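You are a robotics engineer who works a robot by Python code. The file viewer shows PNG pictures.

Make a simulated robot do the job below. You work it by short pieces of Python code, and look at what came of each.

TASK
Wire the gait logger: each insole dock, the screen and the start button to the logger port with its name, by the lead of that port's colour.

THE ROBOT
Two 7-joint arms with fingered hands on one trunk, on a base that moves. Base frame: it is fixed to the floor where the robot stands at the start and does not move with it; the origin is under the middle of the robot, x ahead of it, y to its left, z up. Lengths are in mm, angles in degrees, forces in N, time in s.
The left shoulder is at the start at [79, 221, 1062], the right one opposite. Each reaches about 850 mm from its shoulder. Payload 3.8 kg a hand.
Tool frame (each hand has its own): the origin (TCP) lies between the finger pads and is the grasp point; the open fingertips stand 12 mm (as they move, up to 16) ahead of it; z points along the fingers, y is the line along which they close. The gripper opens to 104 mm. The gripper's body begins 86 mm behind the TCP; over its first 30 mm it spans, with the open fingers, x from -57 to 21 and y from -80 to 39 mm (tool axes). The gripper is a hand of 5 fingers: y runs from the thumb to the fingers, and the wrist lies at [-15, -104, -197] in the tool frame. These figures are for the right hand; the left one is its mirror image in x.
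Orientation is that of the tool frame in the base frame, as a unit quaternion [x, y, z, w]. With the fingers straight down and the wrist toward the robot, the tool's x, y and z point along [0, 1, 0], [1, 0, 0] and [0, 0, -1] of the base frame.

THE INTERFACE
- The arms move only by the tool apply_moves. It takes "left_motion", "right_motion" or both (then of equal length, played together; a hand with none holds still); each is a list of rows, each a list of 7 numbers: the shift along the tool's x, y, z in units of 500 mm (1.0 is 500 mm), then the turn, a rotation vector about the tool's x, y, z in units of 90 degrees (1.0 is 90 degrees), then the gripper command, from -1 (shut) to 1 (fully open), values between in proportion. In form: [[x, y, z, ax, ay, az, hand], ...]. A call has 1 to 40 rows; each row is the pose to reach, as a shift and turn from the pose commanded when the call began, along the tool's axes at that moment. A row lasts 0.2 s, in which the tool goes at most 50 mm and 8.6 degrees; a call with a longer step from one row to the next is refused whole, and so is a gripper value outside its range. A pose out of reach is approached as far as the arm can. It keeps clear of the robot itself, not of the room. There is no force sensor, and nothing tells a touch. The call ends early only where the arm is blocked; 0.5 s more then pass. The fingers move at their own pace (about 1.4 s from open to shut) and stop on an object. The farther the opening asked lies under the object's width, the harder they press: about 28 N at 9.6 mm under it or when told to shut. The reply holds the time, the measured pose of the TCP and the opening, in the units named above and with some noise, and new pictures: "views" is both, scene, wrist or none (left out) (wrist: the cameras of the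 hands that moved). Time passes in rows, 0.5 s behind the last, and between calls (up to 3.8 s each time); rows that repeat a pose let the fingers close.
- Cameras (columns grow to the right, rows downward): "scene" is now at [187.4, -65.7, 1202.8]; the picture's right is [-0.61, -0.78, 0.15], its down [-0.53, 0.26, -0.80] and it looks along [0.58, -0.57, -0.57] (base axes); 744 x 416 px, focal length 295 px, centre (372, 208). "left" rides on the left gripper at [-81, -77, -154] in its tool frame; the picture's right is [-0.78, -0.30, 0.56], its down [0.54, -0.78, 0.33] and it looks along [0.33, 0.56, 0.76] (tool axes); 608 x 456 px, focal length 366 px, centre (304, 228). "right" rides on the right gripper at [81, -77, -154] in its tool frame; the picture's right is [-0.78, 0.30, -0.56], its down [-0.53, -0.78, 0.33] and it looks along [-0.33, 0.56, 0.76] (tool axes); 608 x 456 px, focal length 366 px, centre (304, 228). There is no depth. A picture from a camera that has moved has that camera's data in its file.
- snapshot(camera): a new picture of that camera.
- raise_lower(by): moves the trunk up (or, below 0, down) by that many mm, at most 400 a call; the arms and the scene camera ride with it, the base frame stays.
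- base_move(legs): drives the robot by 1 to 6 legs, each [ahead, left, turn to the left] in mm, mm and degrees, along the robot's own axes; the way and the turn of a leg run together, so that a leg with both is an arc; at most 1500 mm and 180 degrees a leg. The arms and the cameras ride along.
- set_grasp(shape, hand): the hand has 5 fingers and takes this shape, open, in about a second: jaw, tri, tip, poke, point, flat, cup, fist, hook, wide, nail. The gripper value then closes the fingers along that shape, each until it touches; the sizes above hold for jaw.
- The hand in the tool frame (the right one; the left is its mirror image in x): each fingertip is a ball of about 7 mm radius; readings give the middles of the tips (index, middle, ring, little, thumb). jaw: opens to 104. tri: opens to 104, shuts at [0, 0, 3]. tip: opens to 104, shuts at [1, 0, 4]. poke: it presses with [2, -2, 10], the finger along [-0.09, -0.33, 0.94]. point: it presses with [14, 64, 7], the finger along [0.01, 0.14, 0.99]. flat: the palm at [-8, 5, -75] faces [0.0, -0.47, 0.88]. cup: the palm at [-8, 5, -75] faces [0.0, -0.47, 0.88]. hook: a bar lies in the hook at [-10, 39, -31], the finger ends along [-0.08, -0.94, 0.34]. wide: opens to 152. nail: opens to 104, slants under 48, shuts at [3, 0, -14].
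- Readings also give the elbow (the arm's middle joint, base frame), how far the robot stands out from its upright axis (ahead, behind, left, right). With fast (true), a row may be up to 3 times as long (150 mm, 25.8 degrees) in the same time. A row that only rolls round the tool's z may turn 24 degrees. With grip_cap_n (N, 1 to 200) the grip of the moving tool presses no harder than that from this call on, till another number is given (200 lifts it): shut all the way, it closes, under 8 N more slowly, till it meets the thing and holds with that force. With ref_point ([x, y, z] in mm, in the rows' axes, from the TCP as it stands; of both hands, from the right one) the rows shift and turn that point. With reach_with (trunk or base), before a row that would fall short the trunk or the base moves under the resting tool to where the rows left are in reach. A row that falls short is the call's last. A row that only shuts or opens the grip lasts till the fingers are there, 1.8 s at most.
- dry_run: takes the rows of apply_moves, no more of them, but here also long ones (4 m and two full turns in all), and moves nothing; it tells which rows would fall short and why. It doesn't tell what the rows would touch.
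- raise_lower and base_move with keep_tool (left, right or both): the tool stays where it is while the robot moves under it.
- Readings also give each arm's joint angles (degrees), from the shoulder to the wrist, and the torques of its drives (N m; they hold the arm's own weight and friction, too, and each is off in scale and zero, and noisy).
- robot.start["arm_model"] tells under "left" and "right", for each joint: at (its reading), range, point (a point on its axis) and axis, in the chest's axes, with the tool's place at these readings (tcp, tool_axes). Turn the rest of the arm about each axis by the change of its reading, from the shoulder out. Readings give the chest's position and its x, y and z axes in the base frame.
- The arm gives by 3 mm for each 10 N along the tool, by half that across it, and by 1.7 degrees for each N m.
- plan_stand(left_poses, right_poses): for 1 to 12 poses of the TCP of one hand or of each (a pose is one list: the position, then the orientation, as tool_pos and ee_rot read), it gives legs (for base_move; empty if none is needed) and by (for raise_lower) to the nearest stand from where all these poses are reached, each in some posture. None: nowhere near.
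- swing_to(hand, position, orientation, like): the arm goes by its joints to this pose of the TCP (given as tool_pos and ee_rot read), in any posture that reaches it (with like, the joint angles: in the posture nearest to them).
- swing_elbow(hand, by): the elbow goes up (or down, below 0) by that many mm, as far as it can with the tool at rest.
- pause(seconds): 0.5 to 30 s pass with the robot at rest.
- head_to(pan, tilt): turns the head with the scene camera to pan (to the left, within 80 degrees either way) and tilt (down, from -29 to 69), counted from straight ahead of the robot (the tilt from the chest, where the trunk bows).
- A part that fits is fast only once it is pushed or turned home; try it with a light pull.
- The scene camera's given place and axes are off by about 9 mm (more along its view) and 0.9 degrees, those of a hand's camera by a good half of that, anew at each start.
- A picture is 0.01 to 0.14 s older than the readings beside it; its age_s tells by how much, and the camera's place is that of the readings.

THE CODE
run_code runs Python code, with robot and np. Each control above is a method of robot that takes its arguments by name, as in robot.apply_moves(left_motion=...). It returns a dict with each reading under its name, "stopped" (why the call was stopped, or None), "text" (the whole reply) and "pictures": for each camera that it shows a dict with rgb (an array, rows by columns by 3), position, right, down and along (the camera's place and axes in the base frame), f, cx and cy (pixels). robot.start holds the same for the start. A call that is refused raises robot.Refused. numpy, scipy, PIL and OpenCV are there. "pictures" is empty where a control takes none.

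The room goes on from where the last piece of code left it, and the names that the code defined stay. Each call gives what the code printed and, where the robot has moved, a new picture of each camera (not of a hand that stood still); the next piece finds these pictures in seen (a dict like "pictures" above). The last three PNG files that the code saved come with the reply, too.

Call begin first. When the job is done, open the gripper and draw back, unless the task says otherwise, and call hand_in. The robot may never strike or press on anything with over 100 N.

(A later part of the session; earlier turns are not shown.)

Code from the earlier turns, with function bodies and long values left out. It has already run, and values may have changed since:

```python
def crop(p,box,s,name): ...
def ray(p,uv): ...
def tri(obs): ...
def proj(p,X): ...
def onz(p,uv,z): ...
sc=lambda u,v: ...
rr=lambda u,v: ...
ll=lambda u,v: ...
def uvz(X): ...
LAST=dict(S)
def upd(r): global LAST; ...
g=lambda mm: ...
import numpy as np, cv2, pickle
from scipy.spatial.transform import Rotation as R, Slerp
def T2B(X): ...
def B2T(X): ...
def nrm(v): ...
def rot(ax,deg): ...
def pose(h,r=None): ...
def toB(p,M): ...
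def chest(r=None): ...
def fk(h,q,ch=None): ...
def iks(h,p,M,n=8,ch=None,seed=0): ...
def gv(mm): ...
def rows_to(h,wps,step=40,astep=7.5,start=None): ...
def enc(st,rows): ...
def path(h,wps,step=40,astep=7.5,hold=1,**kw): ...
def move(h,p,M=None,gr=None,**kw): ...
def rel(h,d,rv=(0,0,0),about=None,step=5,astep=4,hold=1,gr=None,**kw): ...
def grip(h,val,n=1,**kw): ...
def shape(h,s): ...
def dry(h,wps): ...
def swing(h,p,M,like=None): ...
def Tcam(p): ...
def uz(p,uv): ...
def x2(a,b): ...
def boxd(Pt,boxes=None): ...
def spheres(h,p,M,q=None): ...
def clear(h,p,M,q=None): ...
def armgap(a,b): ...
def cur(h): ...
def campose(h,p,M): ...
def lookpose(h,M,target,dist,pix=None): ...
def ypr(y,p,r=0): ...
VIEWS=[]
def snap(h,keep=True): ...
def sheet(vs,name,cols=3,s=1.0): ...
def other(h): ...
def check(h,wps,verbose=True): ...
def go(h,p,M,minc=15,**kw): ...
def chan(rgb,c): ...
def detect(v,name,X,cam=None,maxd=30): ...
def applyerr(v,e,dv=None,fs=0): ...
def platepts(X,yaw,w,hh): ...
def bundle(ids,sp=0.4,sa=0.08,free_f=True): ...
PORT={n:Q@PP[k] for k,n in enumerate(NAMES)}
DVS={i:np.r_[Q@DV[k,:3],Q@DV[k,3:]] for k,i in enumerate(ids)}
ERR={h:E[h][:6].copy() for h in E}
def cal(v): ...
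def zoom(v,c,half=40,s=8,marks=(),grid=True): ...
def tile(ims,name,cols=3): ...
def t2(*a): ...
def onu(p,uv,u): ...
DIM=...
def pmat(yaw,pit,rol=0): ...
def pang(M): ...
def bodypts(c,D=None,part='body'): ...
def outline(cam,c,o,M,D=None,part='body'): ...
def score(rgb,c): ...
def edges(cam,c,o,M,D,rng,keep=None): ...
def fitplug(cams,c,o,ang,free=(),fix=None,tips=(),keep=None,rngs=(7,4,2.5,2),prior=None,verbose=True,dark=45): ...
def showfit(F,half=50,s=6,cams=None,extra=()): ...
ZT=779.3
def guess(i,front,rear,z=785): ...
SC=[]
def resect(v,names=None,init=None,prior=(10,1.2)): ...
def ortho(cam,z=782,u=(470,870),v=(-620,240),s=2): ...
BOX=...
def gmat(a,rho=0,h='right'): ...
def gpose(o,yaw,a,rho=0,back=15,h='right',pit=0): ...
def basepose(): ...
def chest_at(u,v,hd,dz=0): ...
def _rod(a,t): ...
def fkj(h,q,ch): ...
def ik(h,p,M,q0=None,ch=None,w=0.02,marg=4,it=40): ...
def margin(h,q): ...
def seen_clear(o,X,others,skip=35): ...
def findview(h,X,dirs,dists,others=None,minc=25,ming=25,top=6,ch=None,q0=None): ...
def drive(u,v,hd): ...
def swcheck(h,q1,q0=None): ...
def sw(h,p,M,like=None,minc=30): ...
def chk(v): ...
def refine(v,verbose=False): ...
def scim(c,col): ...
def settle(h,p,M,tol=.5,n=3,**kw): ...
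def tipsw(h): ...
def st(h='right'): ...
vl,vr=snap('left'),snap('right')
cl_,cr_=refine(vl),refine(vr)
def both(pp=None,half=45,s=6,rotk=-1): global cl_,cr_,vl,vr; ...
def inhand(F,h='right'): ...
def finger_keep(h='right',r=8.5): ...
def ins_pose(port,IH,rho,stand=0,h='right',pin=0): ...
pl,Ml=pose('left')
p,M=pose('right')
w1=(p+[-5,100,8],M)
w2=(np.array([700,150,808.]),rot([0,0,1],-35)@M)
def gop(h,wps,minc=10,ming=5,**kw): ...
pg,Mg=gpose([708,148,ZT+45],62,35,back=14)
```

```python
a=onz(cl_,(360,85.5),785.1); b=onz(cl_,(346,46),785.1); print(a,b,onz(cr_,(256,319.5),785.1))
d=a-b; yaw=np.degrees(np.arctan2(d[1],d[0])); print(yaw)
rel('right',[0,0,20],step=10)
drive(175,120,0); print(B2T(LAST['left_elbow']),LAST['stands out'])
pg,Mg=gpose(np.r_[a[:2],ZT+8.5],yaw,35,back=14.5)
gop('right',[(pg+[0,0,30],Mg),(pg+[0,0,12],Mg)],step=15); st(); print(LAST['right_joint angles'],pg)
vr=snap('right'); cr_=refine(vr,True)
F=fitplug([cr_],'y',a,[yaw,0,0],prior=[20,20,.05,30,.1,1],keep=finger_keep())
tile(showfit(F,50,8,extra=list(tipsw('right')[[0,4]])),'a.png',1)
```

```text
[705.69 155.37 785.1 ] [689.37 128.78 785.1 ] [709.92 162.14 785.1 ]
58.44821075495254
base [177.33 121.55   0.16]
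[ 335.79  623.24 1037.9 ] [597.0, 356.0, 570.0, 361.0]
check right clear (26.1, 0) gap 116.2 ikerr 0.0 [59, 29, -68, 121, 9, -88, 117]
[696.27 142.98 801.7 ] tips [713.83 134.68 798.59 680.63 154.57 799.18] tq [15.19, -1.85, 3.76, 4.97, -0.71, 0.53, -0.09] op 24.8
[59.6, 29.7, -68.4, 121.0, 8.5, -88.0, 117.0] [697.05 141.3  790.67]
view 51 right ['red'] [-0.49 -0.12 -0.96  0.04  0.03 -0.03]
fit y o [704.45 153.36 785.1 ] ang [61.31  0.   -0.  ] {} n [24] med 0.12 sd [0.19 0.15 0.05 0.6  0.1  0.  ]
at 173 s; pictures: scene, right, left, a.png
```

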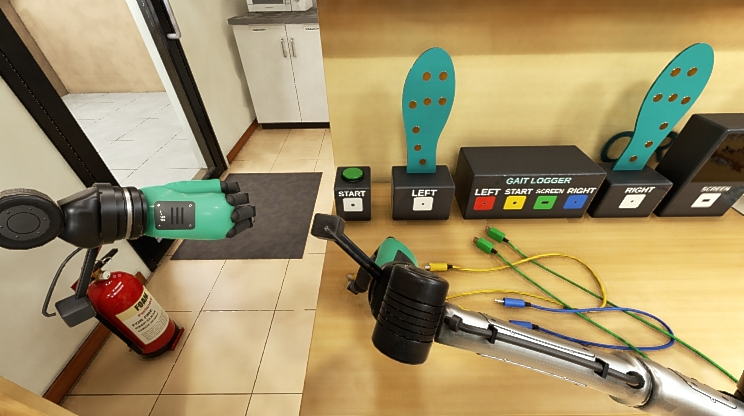

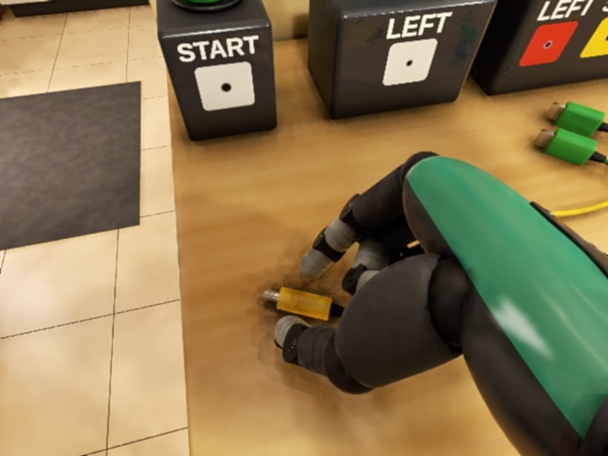

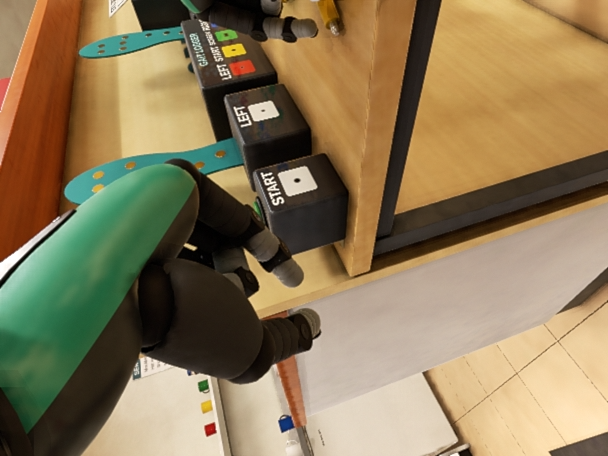

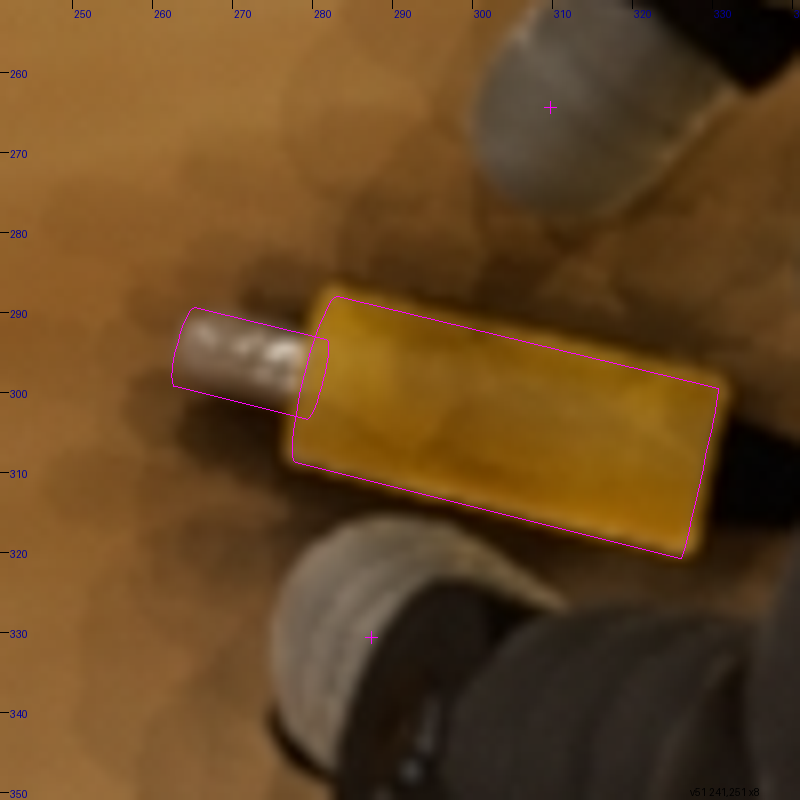

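```python
DIM['y'].update(L=27.4,a=5.9,b=5.9)
def descend(F,a,back=14.5,h='right',press=3.,zc=None,dv=None):
    p,M=pose(h); dv=DVS[VIEWS[-1]['id']][:3] if dv is None else dv
    pg,Mg=gpose(np.r_[F['o'][:2],ZT+8.6 if zc is None else zc],F['ang'][0],a,back=back,h=h); pg=pg-np.r_[dv[:2],0]
    path(h,[(np.r_[pg[:2],p[2]-2],Mg),(pg+[0,0,3],Mg)],step=5,astep=3,hold=0); st(h)
    rel(h,[0,0,-3-press],step=3,hold=2); st(h); print('aim',pg)
descend(F,35)
grip('right',-1,n=2,grip_cap_n=5); st(); v1=snap('right')
rel('right',[0,0,15],step=4); st(); v2=snap('right')
for f_ in(9,14): grip('right',-1,n=2,grip_cap_n=f_)
st(); v3=snap('right'); print(LAST['right_fingertips'])
tile([zoom(v,(300,295),50,6) for v in(v1,v2,v3)],'a.png',3)
```

```text
[697.46 137.78 792.2 ] tips [715.38 130.27 789.12 681.33 148.67 789.65] tq [15.47, -0.28, 3.86, 5.15, -0.72, 0.49, -0.02] op 24.8
[697.39 137.97 791.1 ] tips [715.31 130.5  787.92 681.24 149.27 789.17] tq [10.96, 0.76, 1.31, 2.39, 0.06, -0.38, -0.26] op 22.6
aim [697.01 138.99 790.77]
[697.74 136.39 792.9 ] tips [710.48 134.99 788.5  689.46 144.34 791.  ] tq [10.18, -0.38, 1.21, 3.84, 0.45, 0.12, -0.25] op 1.7
[697.72 137.66 801.1 ] tips [709.31 135.13 797.67 687.63 145.28 799.38] tq [16.17, -1.31, 3.86, 4.97, -0.67, 0.44, -0.07] op 3.7
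[697.21 137.9  801.3 ] tips [707.63 137.43 797.37 689.5  145.94 798.96] tq [15.66, -0.77, 3.64, 5.34, -0.67, 0.48, -0.03] op 1.7
[[1.5, 9.4, 5.8], [-7.9, -2.8, -57.3], [-24.7, -3.8, -63.6], [-37.6, -5.8, -70.3], [1.4, -10.6, 3.9]]
at 178 s; pictures: scene, right, a.png
```

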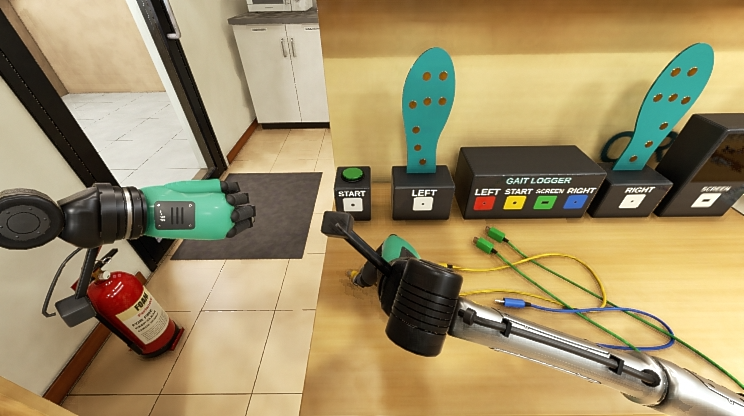

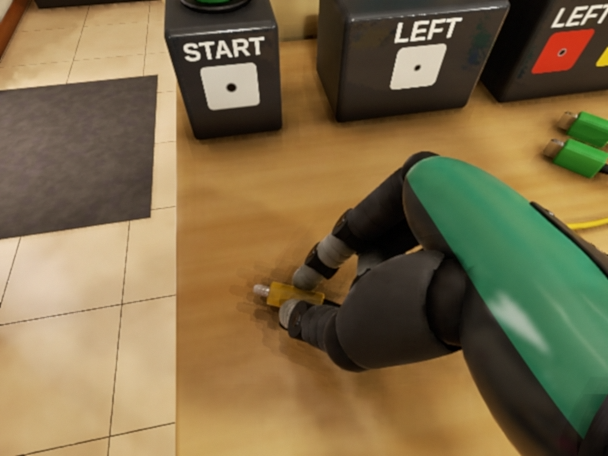

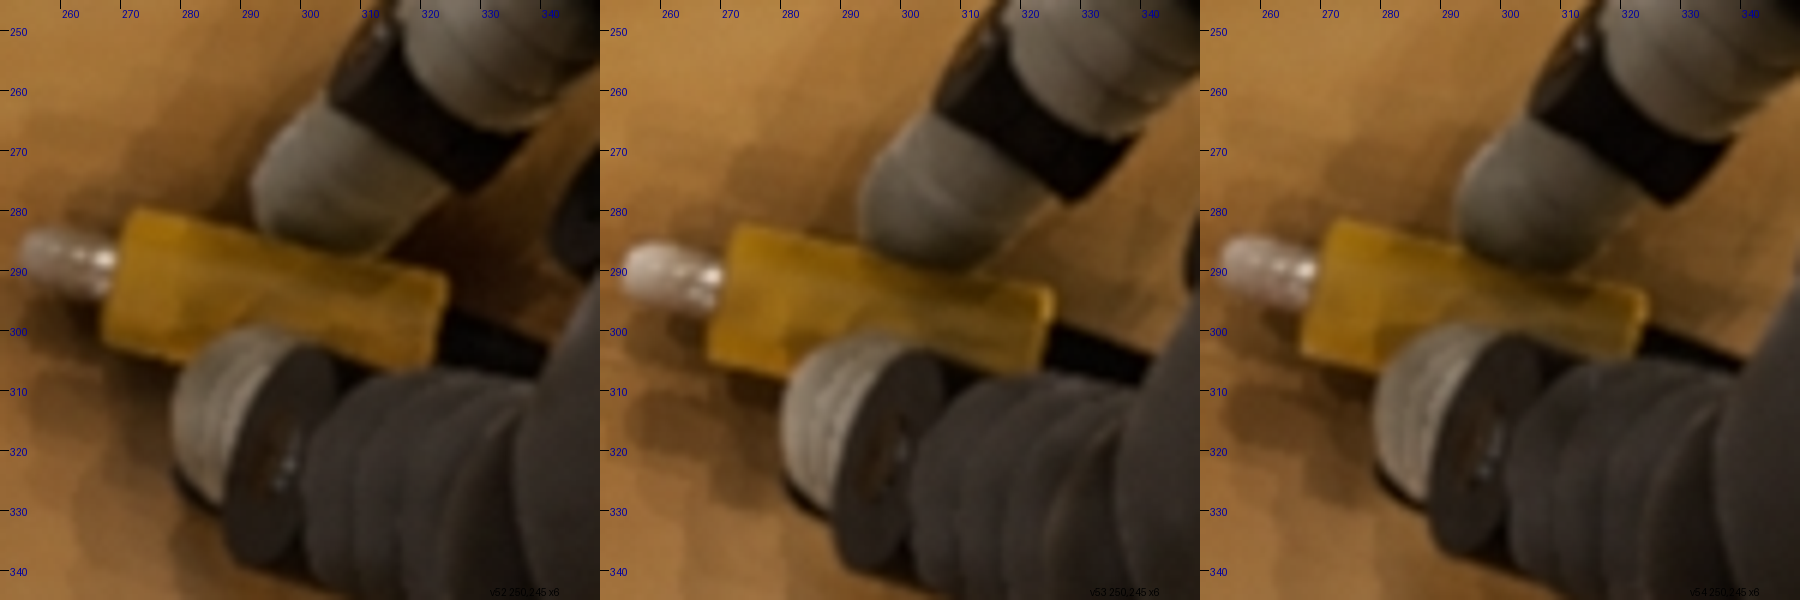

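```python
def rawcam(v): return applyerr(v,ERR[v['cam']])
def inhand_v(F,v,dv=True):
    p,M=pose(v['cam'],v['state']); d=DVS.get(v['id'],np.zeros(6)) if dv else np.zeros(6); Q=R.from_rotvec(np.radians(d[3:])).as_matrix(); p=p+d[:3]; M=Q@M
    return M.T@(F['o']-p),M.T@F['M']
c1=refine(v1,True)
F1=fitplug([c1],'y',F['o'],F['ang'],prior=[20,20,.05,30,.1,1],keep=finger_keep()); IH=inhand_v(F1,v1); print(IH)
pi_,Mi=ins_pose(PORT['dSTART'],IH,35,stand=0,pin=0)
q,e=ik('right',pi_,Mi,[60,0,-40,80,10,-95,150]); print(pi_,q,e)
pp=pi_-[35,0,0]; q2,e=ik('right',pp,Mi,q)
oo=findview('left',PORT['dSTART']-[8,0,0],[(az,el) for az in(-45,-55,-65) for el in(0,12,25)],[190,230],others=[('right',pi_,Mi,q),('right',pp,Mi,q2)],top=10)
```

```text
view 52 right ['red'] [-0.4  -0.46 -0.14  0.01  0.   -0.03]
fit y o [707.38 152.17 785.1 ] ang [73.46 -0.   -0.  ] {} n [18] med 0.15 sd [0.15 0.12 0.05 1.13 0.1  0.  ]
(array([11.14,  0.83, 17.28]), array([[ 0.8 , -0.18,  0.58],
       [-0.22, -0.98,  0.  ],
       [ 0.56, -0.13, -0.82]]))
[829.78 158.68 832.68] [  65.84  -13.1   -34.19   67.74   -0.42 -108.38  154.12] 0.1412908947725967
33.1 [902.2  269.19 806.85] [77, 44, -71, 74, 108, -21, -37] (-55, 25, 190, (510, 110), 60.7, 75.5)
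32.5 [910.46 264.64 810.53] [59, 38, -47, 70, 126, -23, -76] (-55, 12, 190, (510, 110), 61.6, 99.6)
31.8 [884.08 271.05 781.3 ] [76, 46, -74, 75, 106, -20, -20] (-55, 25, 190, (510, 110), 57.9, 75.5)
31.3 [847.78 278.58 813.89] [81, 53, -76, 88, 93, -26, -24] (-45, 25, 230, (400, 110), 62.6, 77.1)
31.0 [831.36 275.22 794.11] [78, 55, -77, 88, 98, -25, -14] (-45, 25, 230, (400, 110), 64.2, 77.1)
30.9 [915.63 260.31 841.19] [59, 37, -44, 73, 125, -24, -89] (-55, 12, 190, (510, 110), 51.7, 87.7)
30.9 [913.65 262.34 809.74] [48, 26, -26, 64, 134, -33, -101] (-55, 0, 190, (510, 110), 63.1, 102.2)
30.3 [861.46 267.42 759.84] [76, 48, -77, 77, 102, -21, -1] (-55, 25, 190, (510, 110), 54.0, 75.5)
30.2 [914.6  261.97 834.77] [77, 43, -67, 74, 109, -22, -53] (-55, 25, 190, (510, 110), 47.8, 75.5)
30.2 [913.24 262.05 841.12] [47, 26, -24, 69, 132, -33, -113] (-55, 0, 190, (510, 110), 58.9, 89.5)
at 178 s; pictures: none, as the robot has not moved
```

```python
_,pl,Ml,ql,_=oo[3]
go('left',pl,Ml); print(LAST['left_joint angles'],B2T(LAST['left_elbow']))
IH0=(IH[0],gmat(35).T@rot([0,0,1],5))
pp,Mi=ins_pose(PORT['dSTART'],IH0,35,stand=25,pin=9.5)
p,M=pose('right')
gop('right',[(p+[0,0,25],M),(pp-[25,0,0],Mi),(pp,Mi)],step=15,astep=5); st(); print(LAST['right_joint angles'])
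tile(both(PORT['dSTART']-[22,0,0],60,7,0),'a.png',2); print(DVS[vl['id']],DVS[vr['id']])
```

```text
check left clear (61.6, 21) gap 116.5 ikerr 0.0 [83, 54, -78, 88, 95, -25, -24]
[83.6, 53.8, -79.5, 87.9, 96.5, -25.0, -25.0] [ 443.48  560.81 1002.  ]
check right clear (32.5, 21) gap 86.1 ikerr 0.0 [61, -4, -43, 85, 6, -110, 156]
OFF right [795.55 156.35 834.3 ] err [ 0.74 -0.24  2.98] 0.3

[795.55 156.35 834.3 ] tips [798.43 152.65 828.27 798.19 162.82 834.97] tq [19.51, -4.58, 1.95, 6.86, -0.41, 0.29, -0.03] op 0.0
[62.8, -1.8, -45.5, 84.9, 10.3, -109.7, 158.8]
[0. 0. 0. 0. 0. 0.] [-1.51 -0.57 -0.26  0.01  0.01 -0.  ]
at 185 s; pictures: scene, right, left, a.png
```

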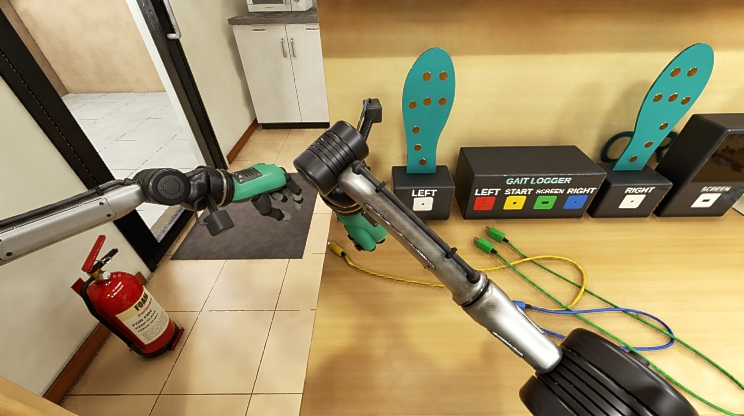

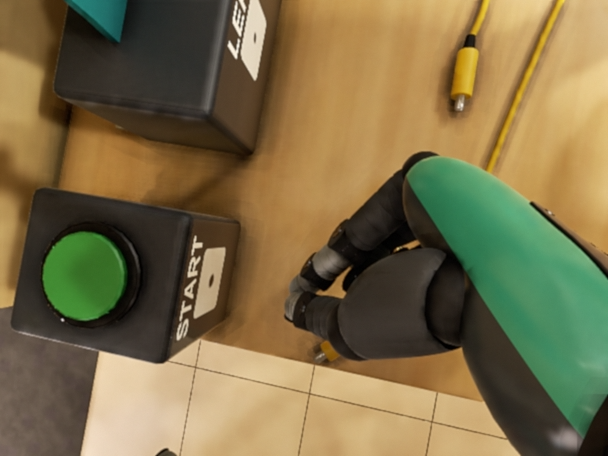

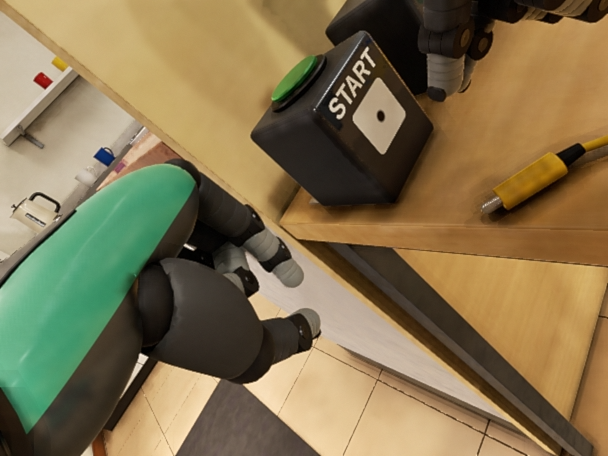

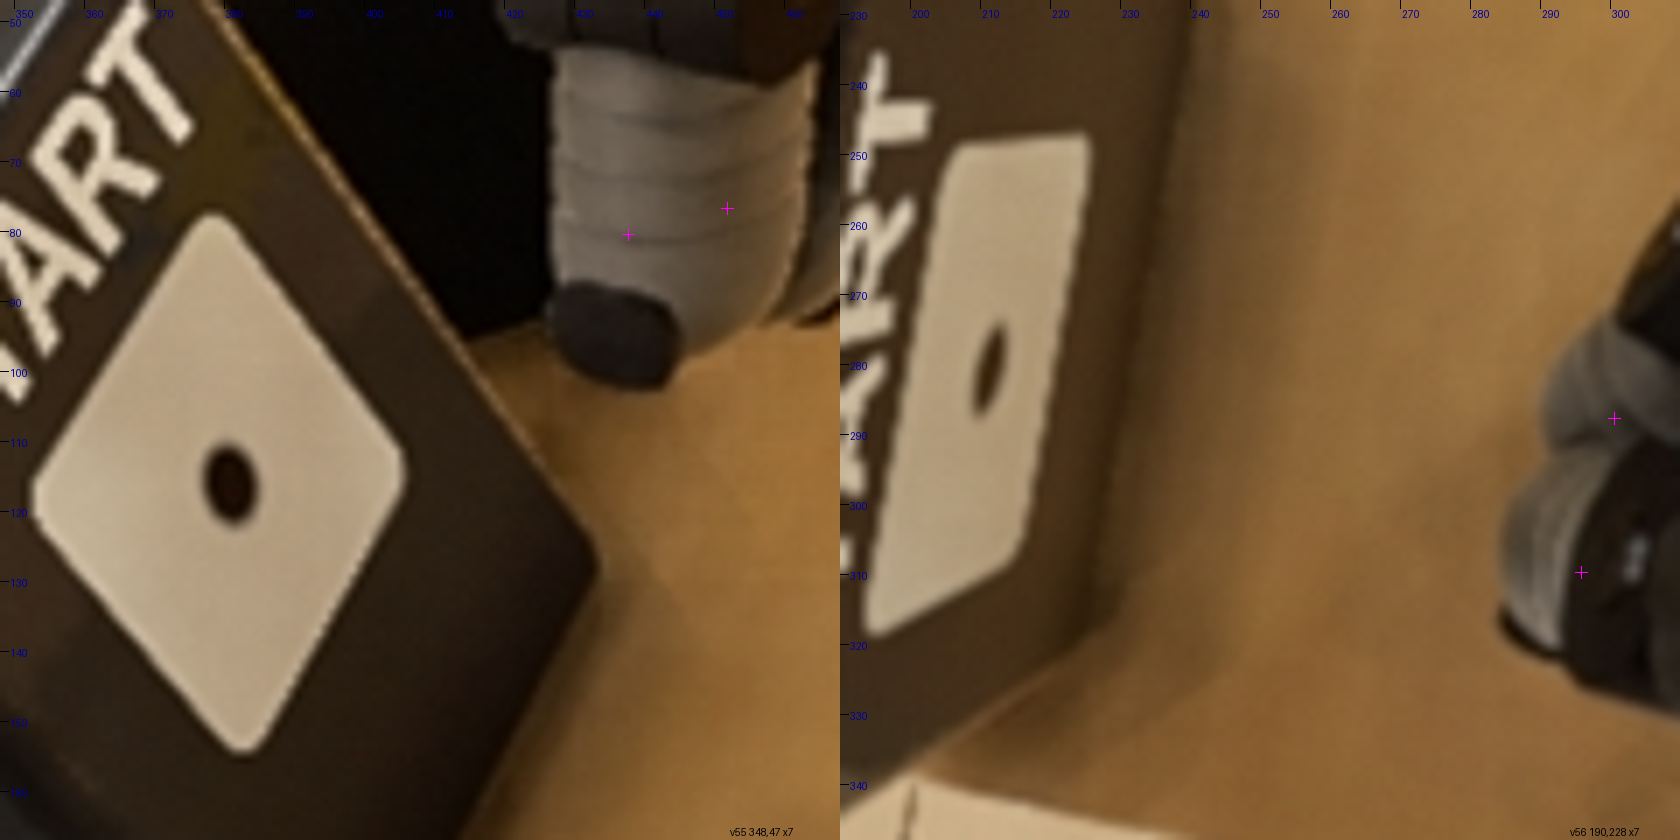

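```python
a=onz(cl_,(500,196),785.1); b=onz(cl_,(560,161),785.1); d=a-b; print(a,b)
F=fitplug([cl_],'y',a,[np.degrees(np.arctan2(d[1],d[0])),0,0],prior=[20,20,.05,30,.1,1])
print('edge',onz(cl_,(450,226),ZT),onz(cl_,(600,236),ZT),onz(cr_,(300,360),ZT))
tile(showfit(F,60,6),'a.png',1)
grip('right',gv(20),grip_cap_n=200)
for a_ in(0,10,20):
    p,M=gpose(F['o'],F['ang'][0],a_); print(a_,ik('right',p,M,[80,16,-80,100,30,-100,100]))
```

```text
[778.93 195.14 785.1 ] [758.43 176.9  785.1 ]
fit y o [777.86 197.2  785.1 ] ang [45.11 -0.01  0.  ] {} n [62] med 0.25 sd [0.13 0.12 0.05 0.52 0.1  0.  ]
edge [803.01 208.95 779.3 ] [738.48 212.05 779.3 ] [795.47 206.45 779.3 ]
0 (array([  93.9 ,   -4.6 ,  -90.48,   64.67,   46.92, -101.26,  112.46]), np.float64(0.0872638648092448))
10 (array([  87.97,    2.33,  -85.  ,   76.96,   36.39, -100.14,  118.69]), np.float64(0.08168382823262071))
20 (array([ 78.34,   7.19, -77.45,  86.64,  22.22, -98.81, 120.95]), np.float64(0.08114698185032573))
at 186 s; pictures: scene, right, a.png
```

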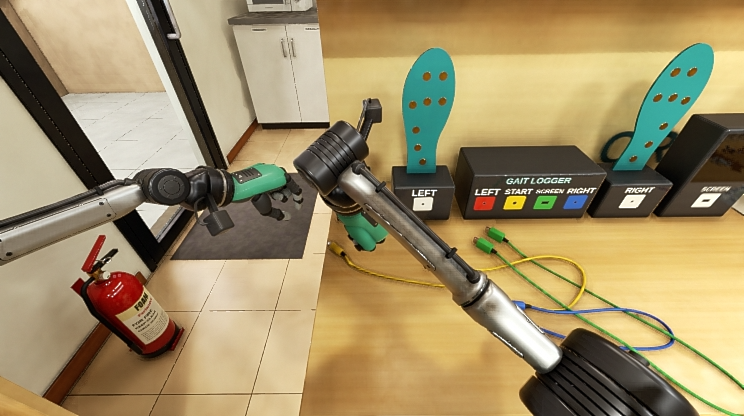

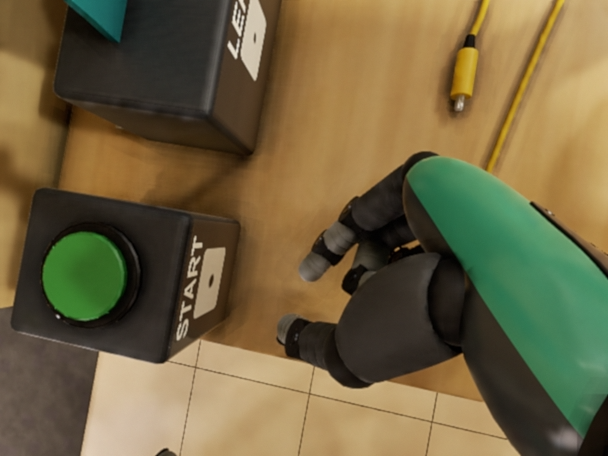

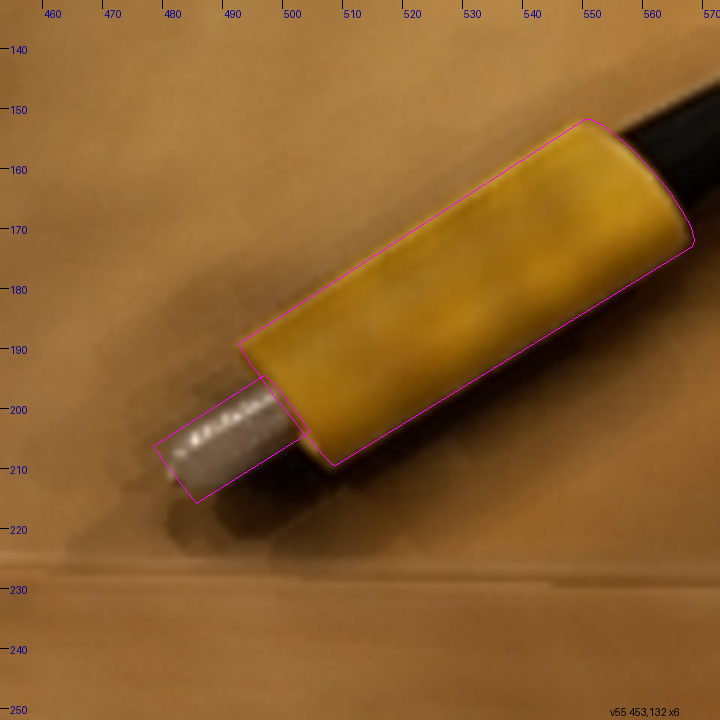

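```python
NTIP=np.array([2.5,0,-14.5])
def npose(o,yaw,a,rho=0,back=14,h='right'):
    Pm=pmat(yaw,0); M=Pm@gmat(a,rho,h); return np.array(o,float)-Pm[:,0]*back-M@(NTIP*[1 if h=='right' else -1,1,1]),M
FY=F
pg,Mg=npose(np.r_[F['o'][:2],ZT+8],F['ang'][0],10); q,e=ik('right',pg,Mg,[80,16,-80,100,30,-100,100]); q2,e=ik('right',pg+[0,0,60],Mg,q); print(pg,q,q2)
oo=findview('left',[768,187,790],[(az,el) for az in(-70,-85,-100) for el in(3,12)],[230,280],others=[('right',pg,Mg,q),('right',pg+[0,0,60],Mg,q2),cur('right')],top=8)
```

```text
[768.02 187.32 772.59] [ 85.09   1.66 -83.98  75.45  33.19 -99.34 117.88] [ 99.14   2.68 -90.96  78.16  48.97 -99.08 121.72]
28.9 [749.08 292.3  690.91] [46, 48, -50, 72, 134, -44, -24] (-70, 12, 230, (510, 110), 94.2, 107.0)
28.9 [749.01 266.41 713.62] [33, 49, -41, 84, 136, -28, 1] (-70, 12, 230, (500, 250), 67.0, 90.4)
28.8 [737.67 268.41 706.92] [49, 41, -47, 62, 136, -60, -37] (-70, 12, 230, (400, 110), 62.8, 84.0)
28.8 [719.54 281.7  690.26] [45, 52, -53, 77, 135, -42, -9] (-70, 12, 230, (510, 110), 88.6, 107.0)
28.6 [771.38 273.33 719.03] [33, 43, -35, 77, 137, -34, -17] (-70, 12, 230, (500, 250), 73.0, 92.2)
28.5 [691.43 269.82 697.57] [44, 56, -57, 83, 137, -42, 5] (-70, 12, 230, (510, 110), 77.1, 107.0)
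28.4 [712.73 260.79 726.75] [52, 56, -64, 83, 137, -44, 41] (-85, 12, 230, (500, 250), 60.3, 86.8)
28.4 [813.93 290.85 740.15] [66, 42, -56, 65, 120, -59, -90] (-70, 12, 230, (300, 80), 59.4, 70.1)
at 186 s; pictures: none, as the robot has not moved
```

```python
_,pl,Ml,ql,_=oo[7]
go('left',pl,Ml); print(LAST['left_joint angles'],B2T(LAST['left_elbow']))
p,M=pose('right')
gop('right',[(p+[-30,0,25],M),(pg+[-10,-10,70],Mg)],step=20,astep=6)
shape('right','nail'); grip('right',gv(22))
gop('right',[(pg+[0,0,14],Mg)],step=12,minc=-10); st(); print(LAST['right_joint angles'],LAST['right_fingertips'])
ims=both(FY['o']-[7,7,0],55,7,-1)
F=fitplug([cr_],'y',FY['o'],FY['ang'],prior=[20,20,.05,30,.1,1],keep=finger_keep())
tile([ims[0]]+showfit(F,55,7),'a.png',2); print(DVS[vl['id']],DVS[vr['id']])
```

```text
check left clear (59.4, 2) gap 96.5 ikerr 0.2 [69, 43, -63, 65, 126, -57, -91]
[68.8, 43.3, -61.7, 64.9, 125.4, -56.6, -91.0] [451.44 522.16 944.2 ]
check right clear (60.7, 2) gap 96.6 ikerr 0.1 [87, 4, -76, 83, 33, -109, 114]
check right clear (13.0, 0) gap 71.3 ikerr 0.0 [92, 2, -90, 76, 41, -98, 121]
[766.95 188.27 785.2 ] tips [780.09 175.25 798.09 752.93 200.55 800.22] tq [20.7, -1.57, 3.9, 1.95, -0.63, -0.15, 0.03] op 21.9
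[91.2, 2.0, -89.4, 76.2, 40.8, -97.9, 121.1] [[2.2, 18.5, -12.7], [-8.5, -4.3, -47.5], [-25.0, -6.7, -55.7], [-35.8, -8.2, -61.9], [1.4, -18.6, -15.0]]
fit y o [778.54 194.51 785.1 ] ang [44.24 -0.01  0.  ] {} n [25] med 0.19 sd [0.16 0.17 0.05 0.72 0.1  0.  ]
[0. 0. 0. 0. 0. 0.] [-0.23 -0.36  0.52 -0.   -0.01 -0.01]
at 196 s; pictures: scene, right, left, a.png
```

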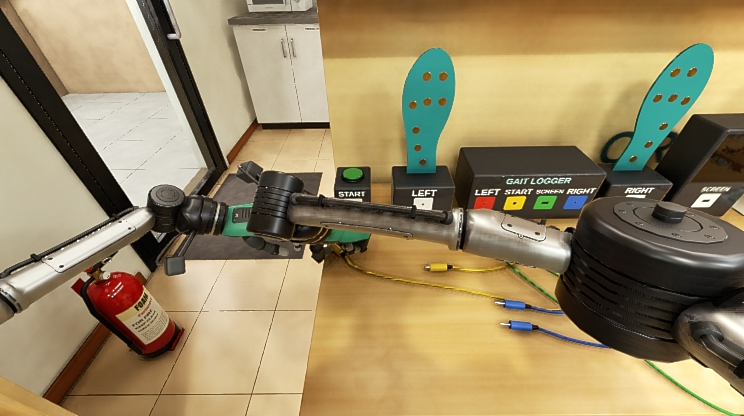

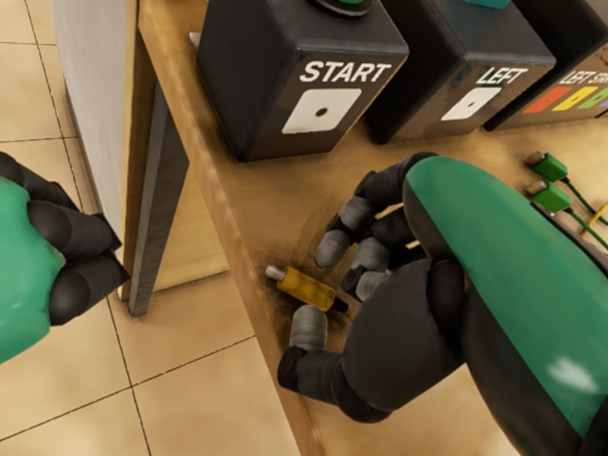

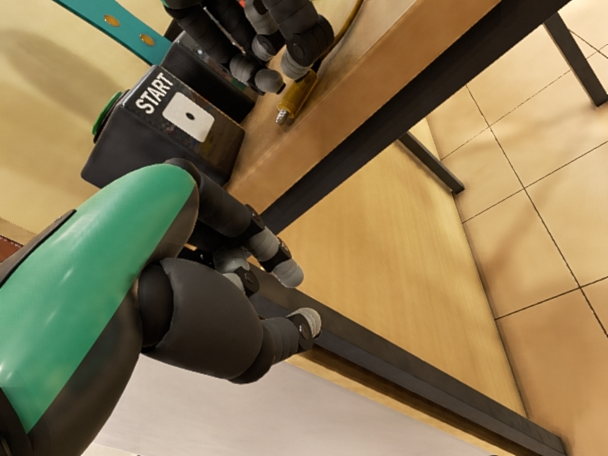

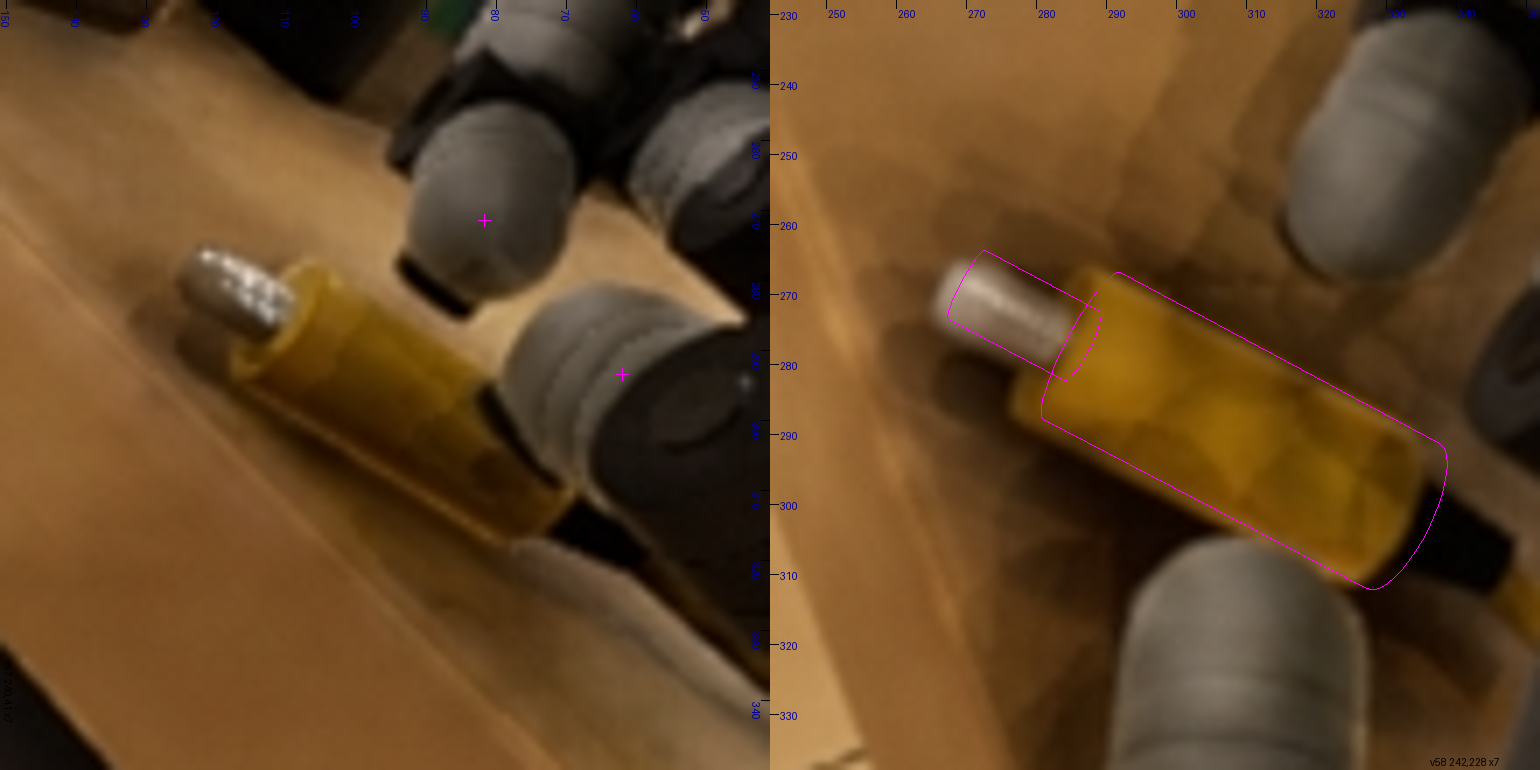

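```python
rel('right',[1.5,-1,-8],step=4); st()
rel('right',[0,0,-3],step=3); st()
rel('right',[0,0,-2],step=3); st()
c0=np.array([769,186,787.]); A=both(c0,45,6)
grip('right',-1,n=2,grip_cap_n=5); st(); print(LAST['right_fingertips']); B=both(c0,45,6)
rel('right',[0,0,14],step=5); st(); print(LAST['right_fingertips']); C=both(c0+[0,0,10],45,6)
tile([A[0],B[0],C[0],A[1],B[1],C[1]],'a.png',3)
```

```text
[769.33 185.72 778.  ] tips [782.45 172.68 790.9  755.28 197.98 793.01] tq [21.22, -2.85, 4.11, 1.61, -0.62, -0.18, -0.08] op 21.9
[769.54 188.76 774.6 ] tips [782.64 175.74 787.54 755.47 201.04 789.57] tq [21.21, -2.03, 4.08, 2.12, -0.65, -0.31, 0.01] op 21.9
[770.29 187.53 773.3 ] tips [783.39 174.52 786.24 756.22 199.82 788.27] tq [21.05, -2.09, 4.0, 2.17, -0.52, -0.18, -0.05] op 21.9
[770.39 187.25 773.5 ] tips [778.6  182.24 786.81 759.53 196.68 788.72] tq [20.69, -2.06, 3.91, 2.25, -0.38, -0.17, -0.06] op 8.1
[[4.5, 9.4, -12.7], [-8.5, -4.3, -47.5], [-25.0, -6.7, -55.7], [-35.8, -8.2, -61.9], [1.7, -14.3, -15.2]]
[768.69 186.34 786.5 ] tips [776.12 181.22 801.02 760.54 195.48 802.67] tq [21.51, -2.67, 4.26, 1.44, -0.6, -0.21, -0.03] op 7.2
[[4.1, 8.9, -14.0], [-8.1, -3.5, -55.4], [-25.3, -6.3, -63.4], [-35.8, -6.4, -69.0], [3.6, -12.2, -15.8]]
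at 200 s; pictures: scene, right, a.png
```

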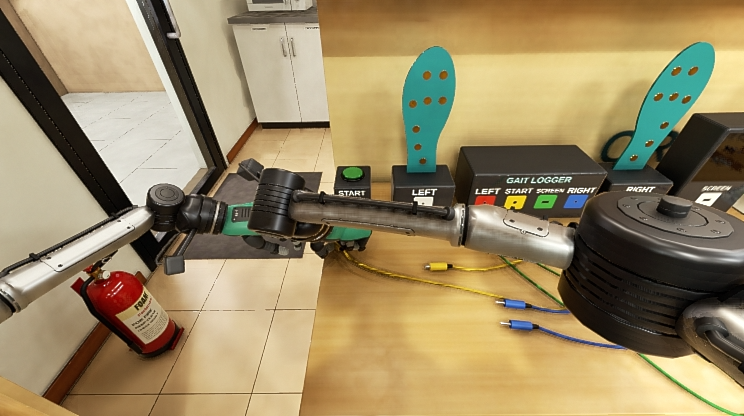

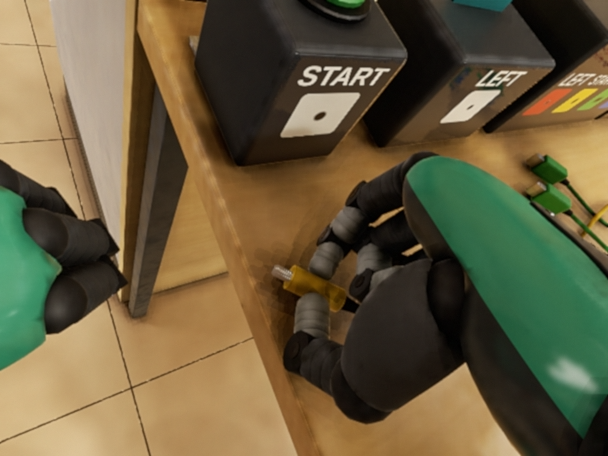

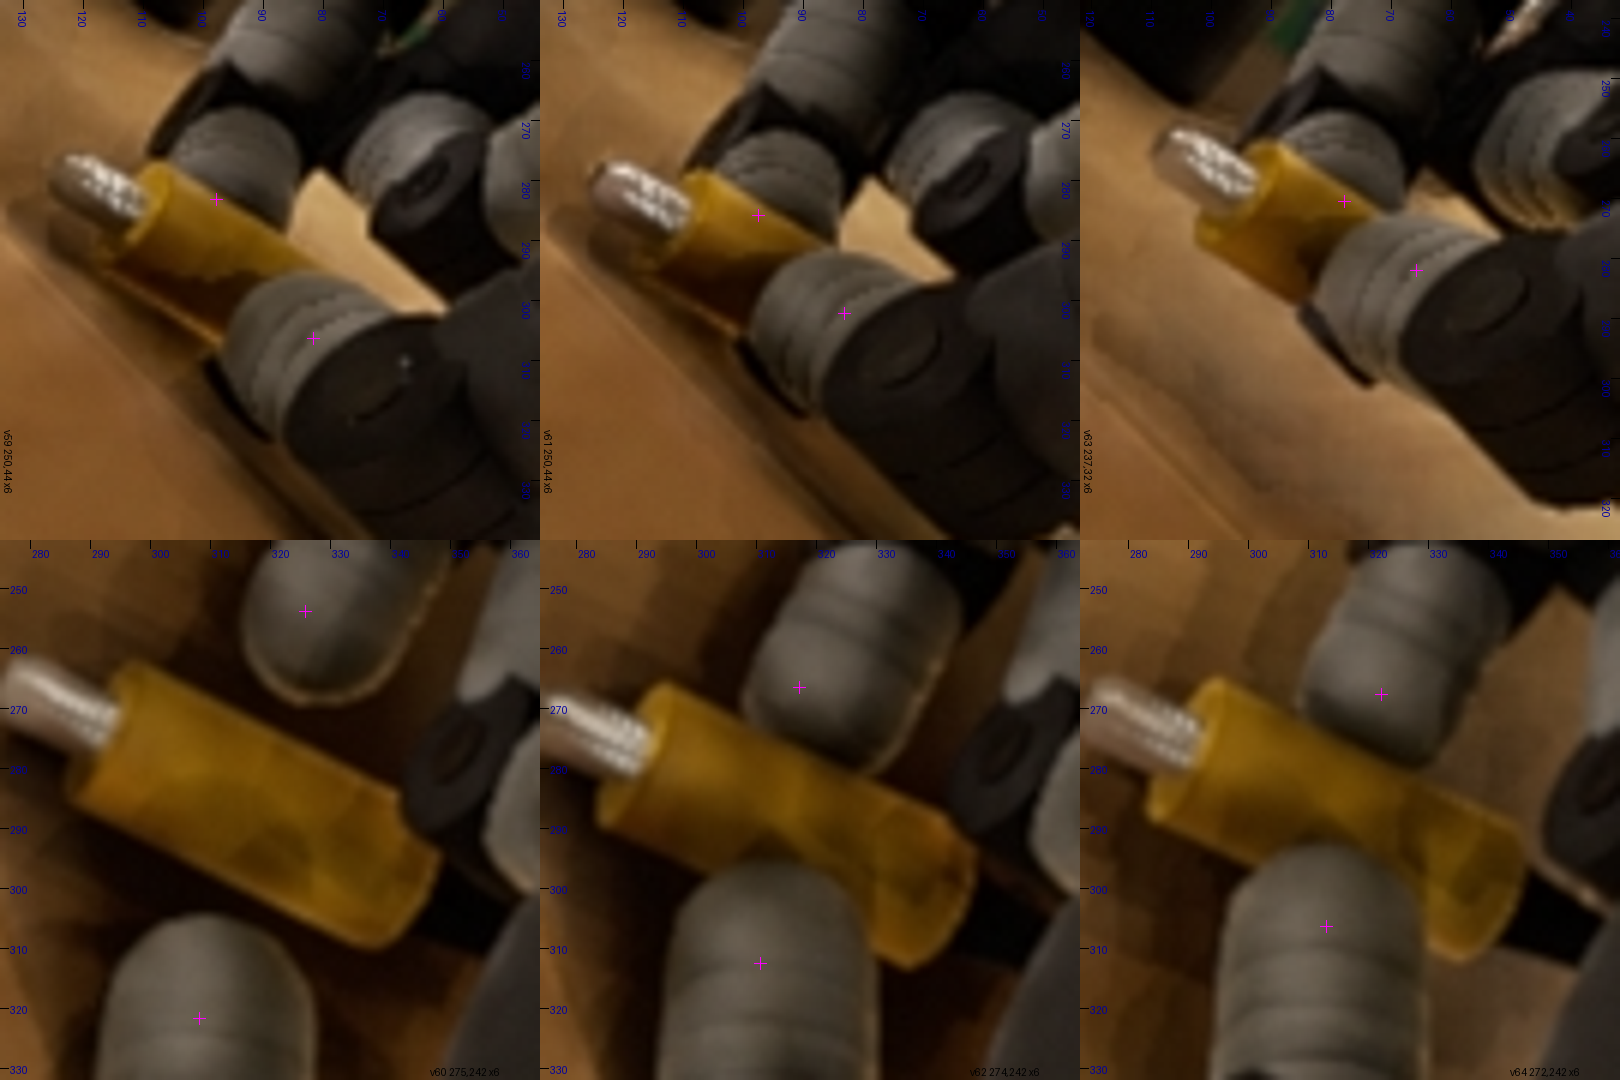

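```python
rel('right',[-30,-45,-4],step=8); st()
ims=[zoom(snap('right'),(317,287),45,6)]
for f_ in(9,14,20,28):
    grip('right',-1,n=3,grip_cap_n=f_); print(f_,LAST['right_opening'],LAST['right_fingertips'][0],LAST['right_fingertips'][4]); ims.append(zoom(snap('right'),(317,287),45,6))
upd(robot.pause(seconds=5)); print(LAST['right_opening']); ims.append(zoom(snap('right'),(317,287),45,6))
tile(ims,'a.png',3)
```

```text
[739.57 142.83 783.8 ] tips [746.99 137.71 798.32 731.42 151.97 799.97] tq [20.58, -2.07, 4.55, 1.73, -0.57, -0.42, -0.03] op 7.1
9 5.6 [4.3, 9.4, -13.6] [3.6, -12.2, -15.8]
14 4.7 [3.9, 7.6, -13.1] [2.7, -11.6, -16.3]
20 3.9 [3.9, 7.6, -13.1] [2.8, -11.7, -15.1]
28 3.7 [3.9, 7.6, -13.1] [3.0, -10.4, -15.8]
3.7
at 210 s; pictures: scene, right, a.png
```

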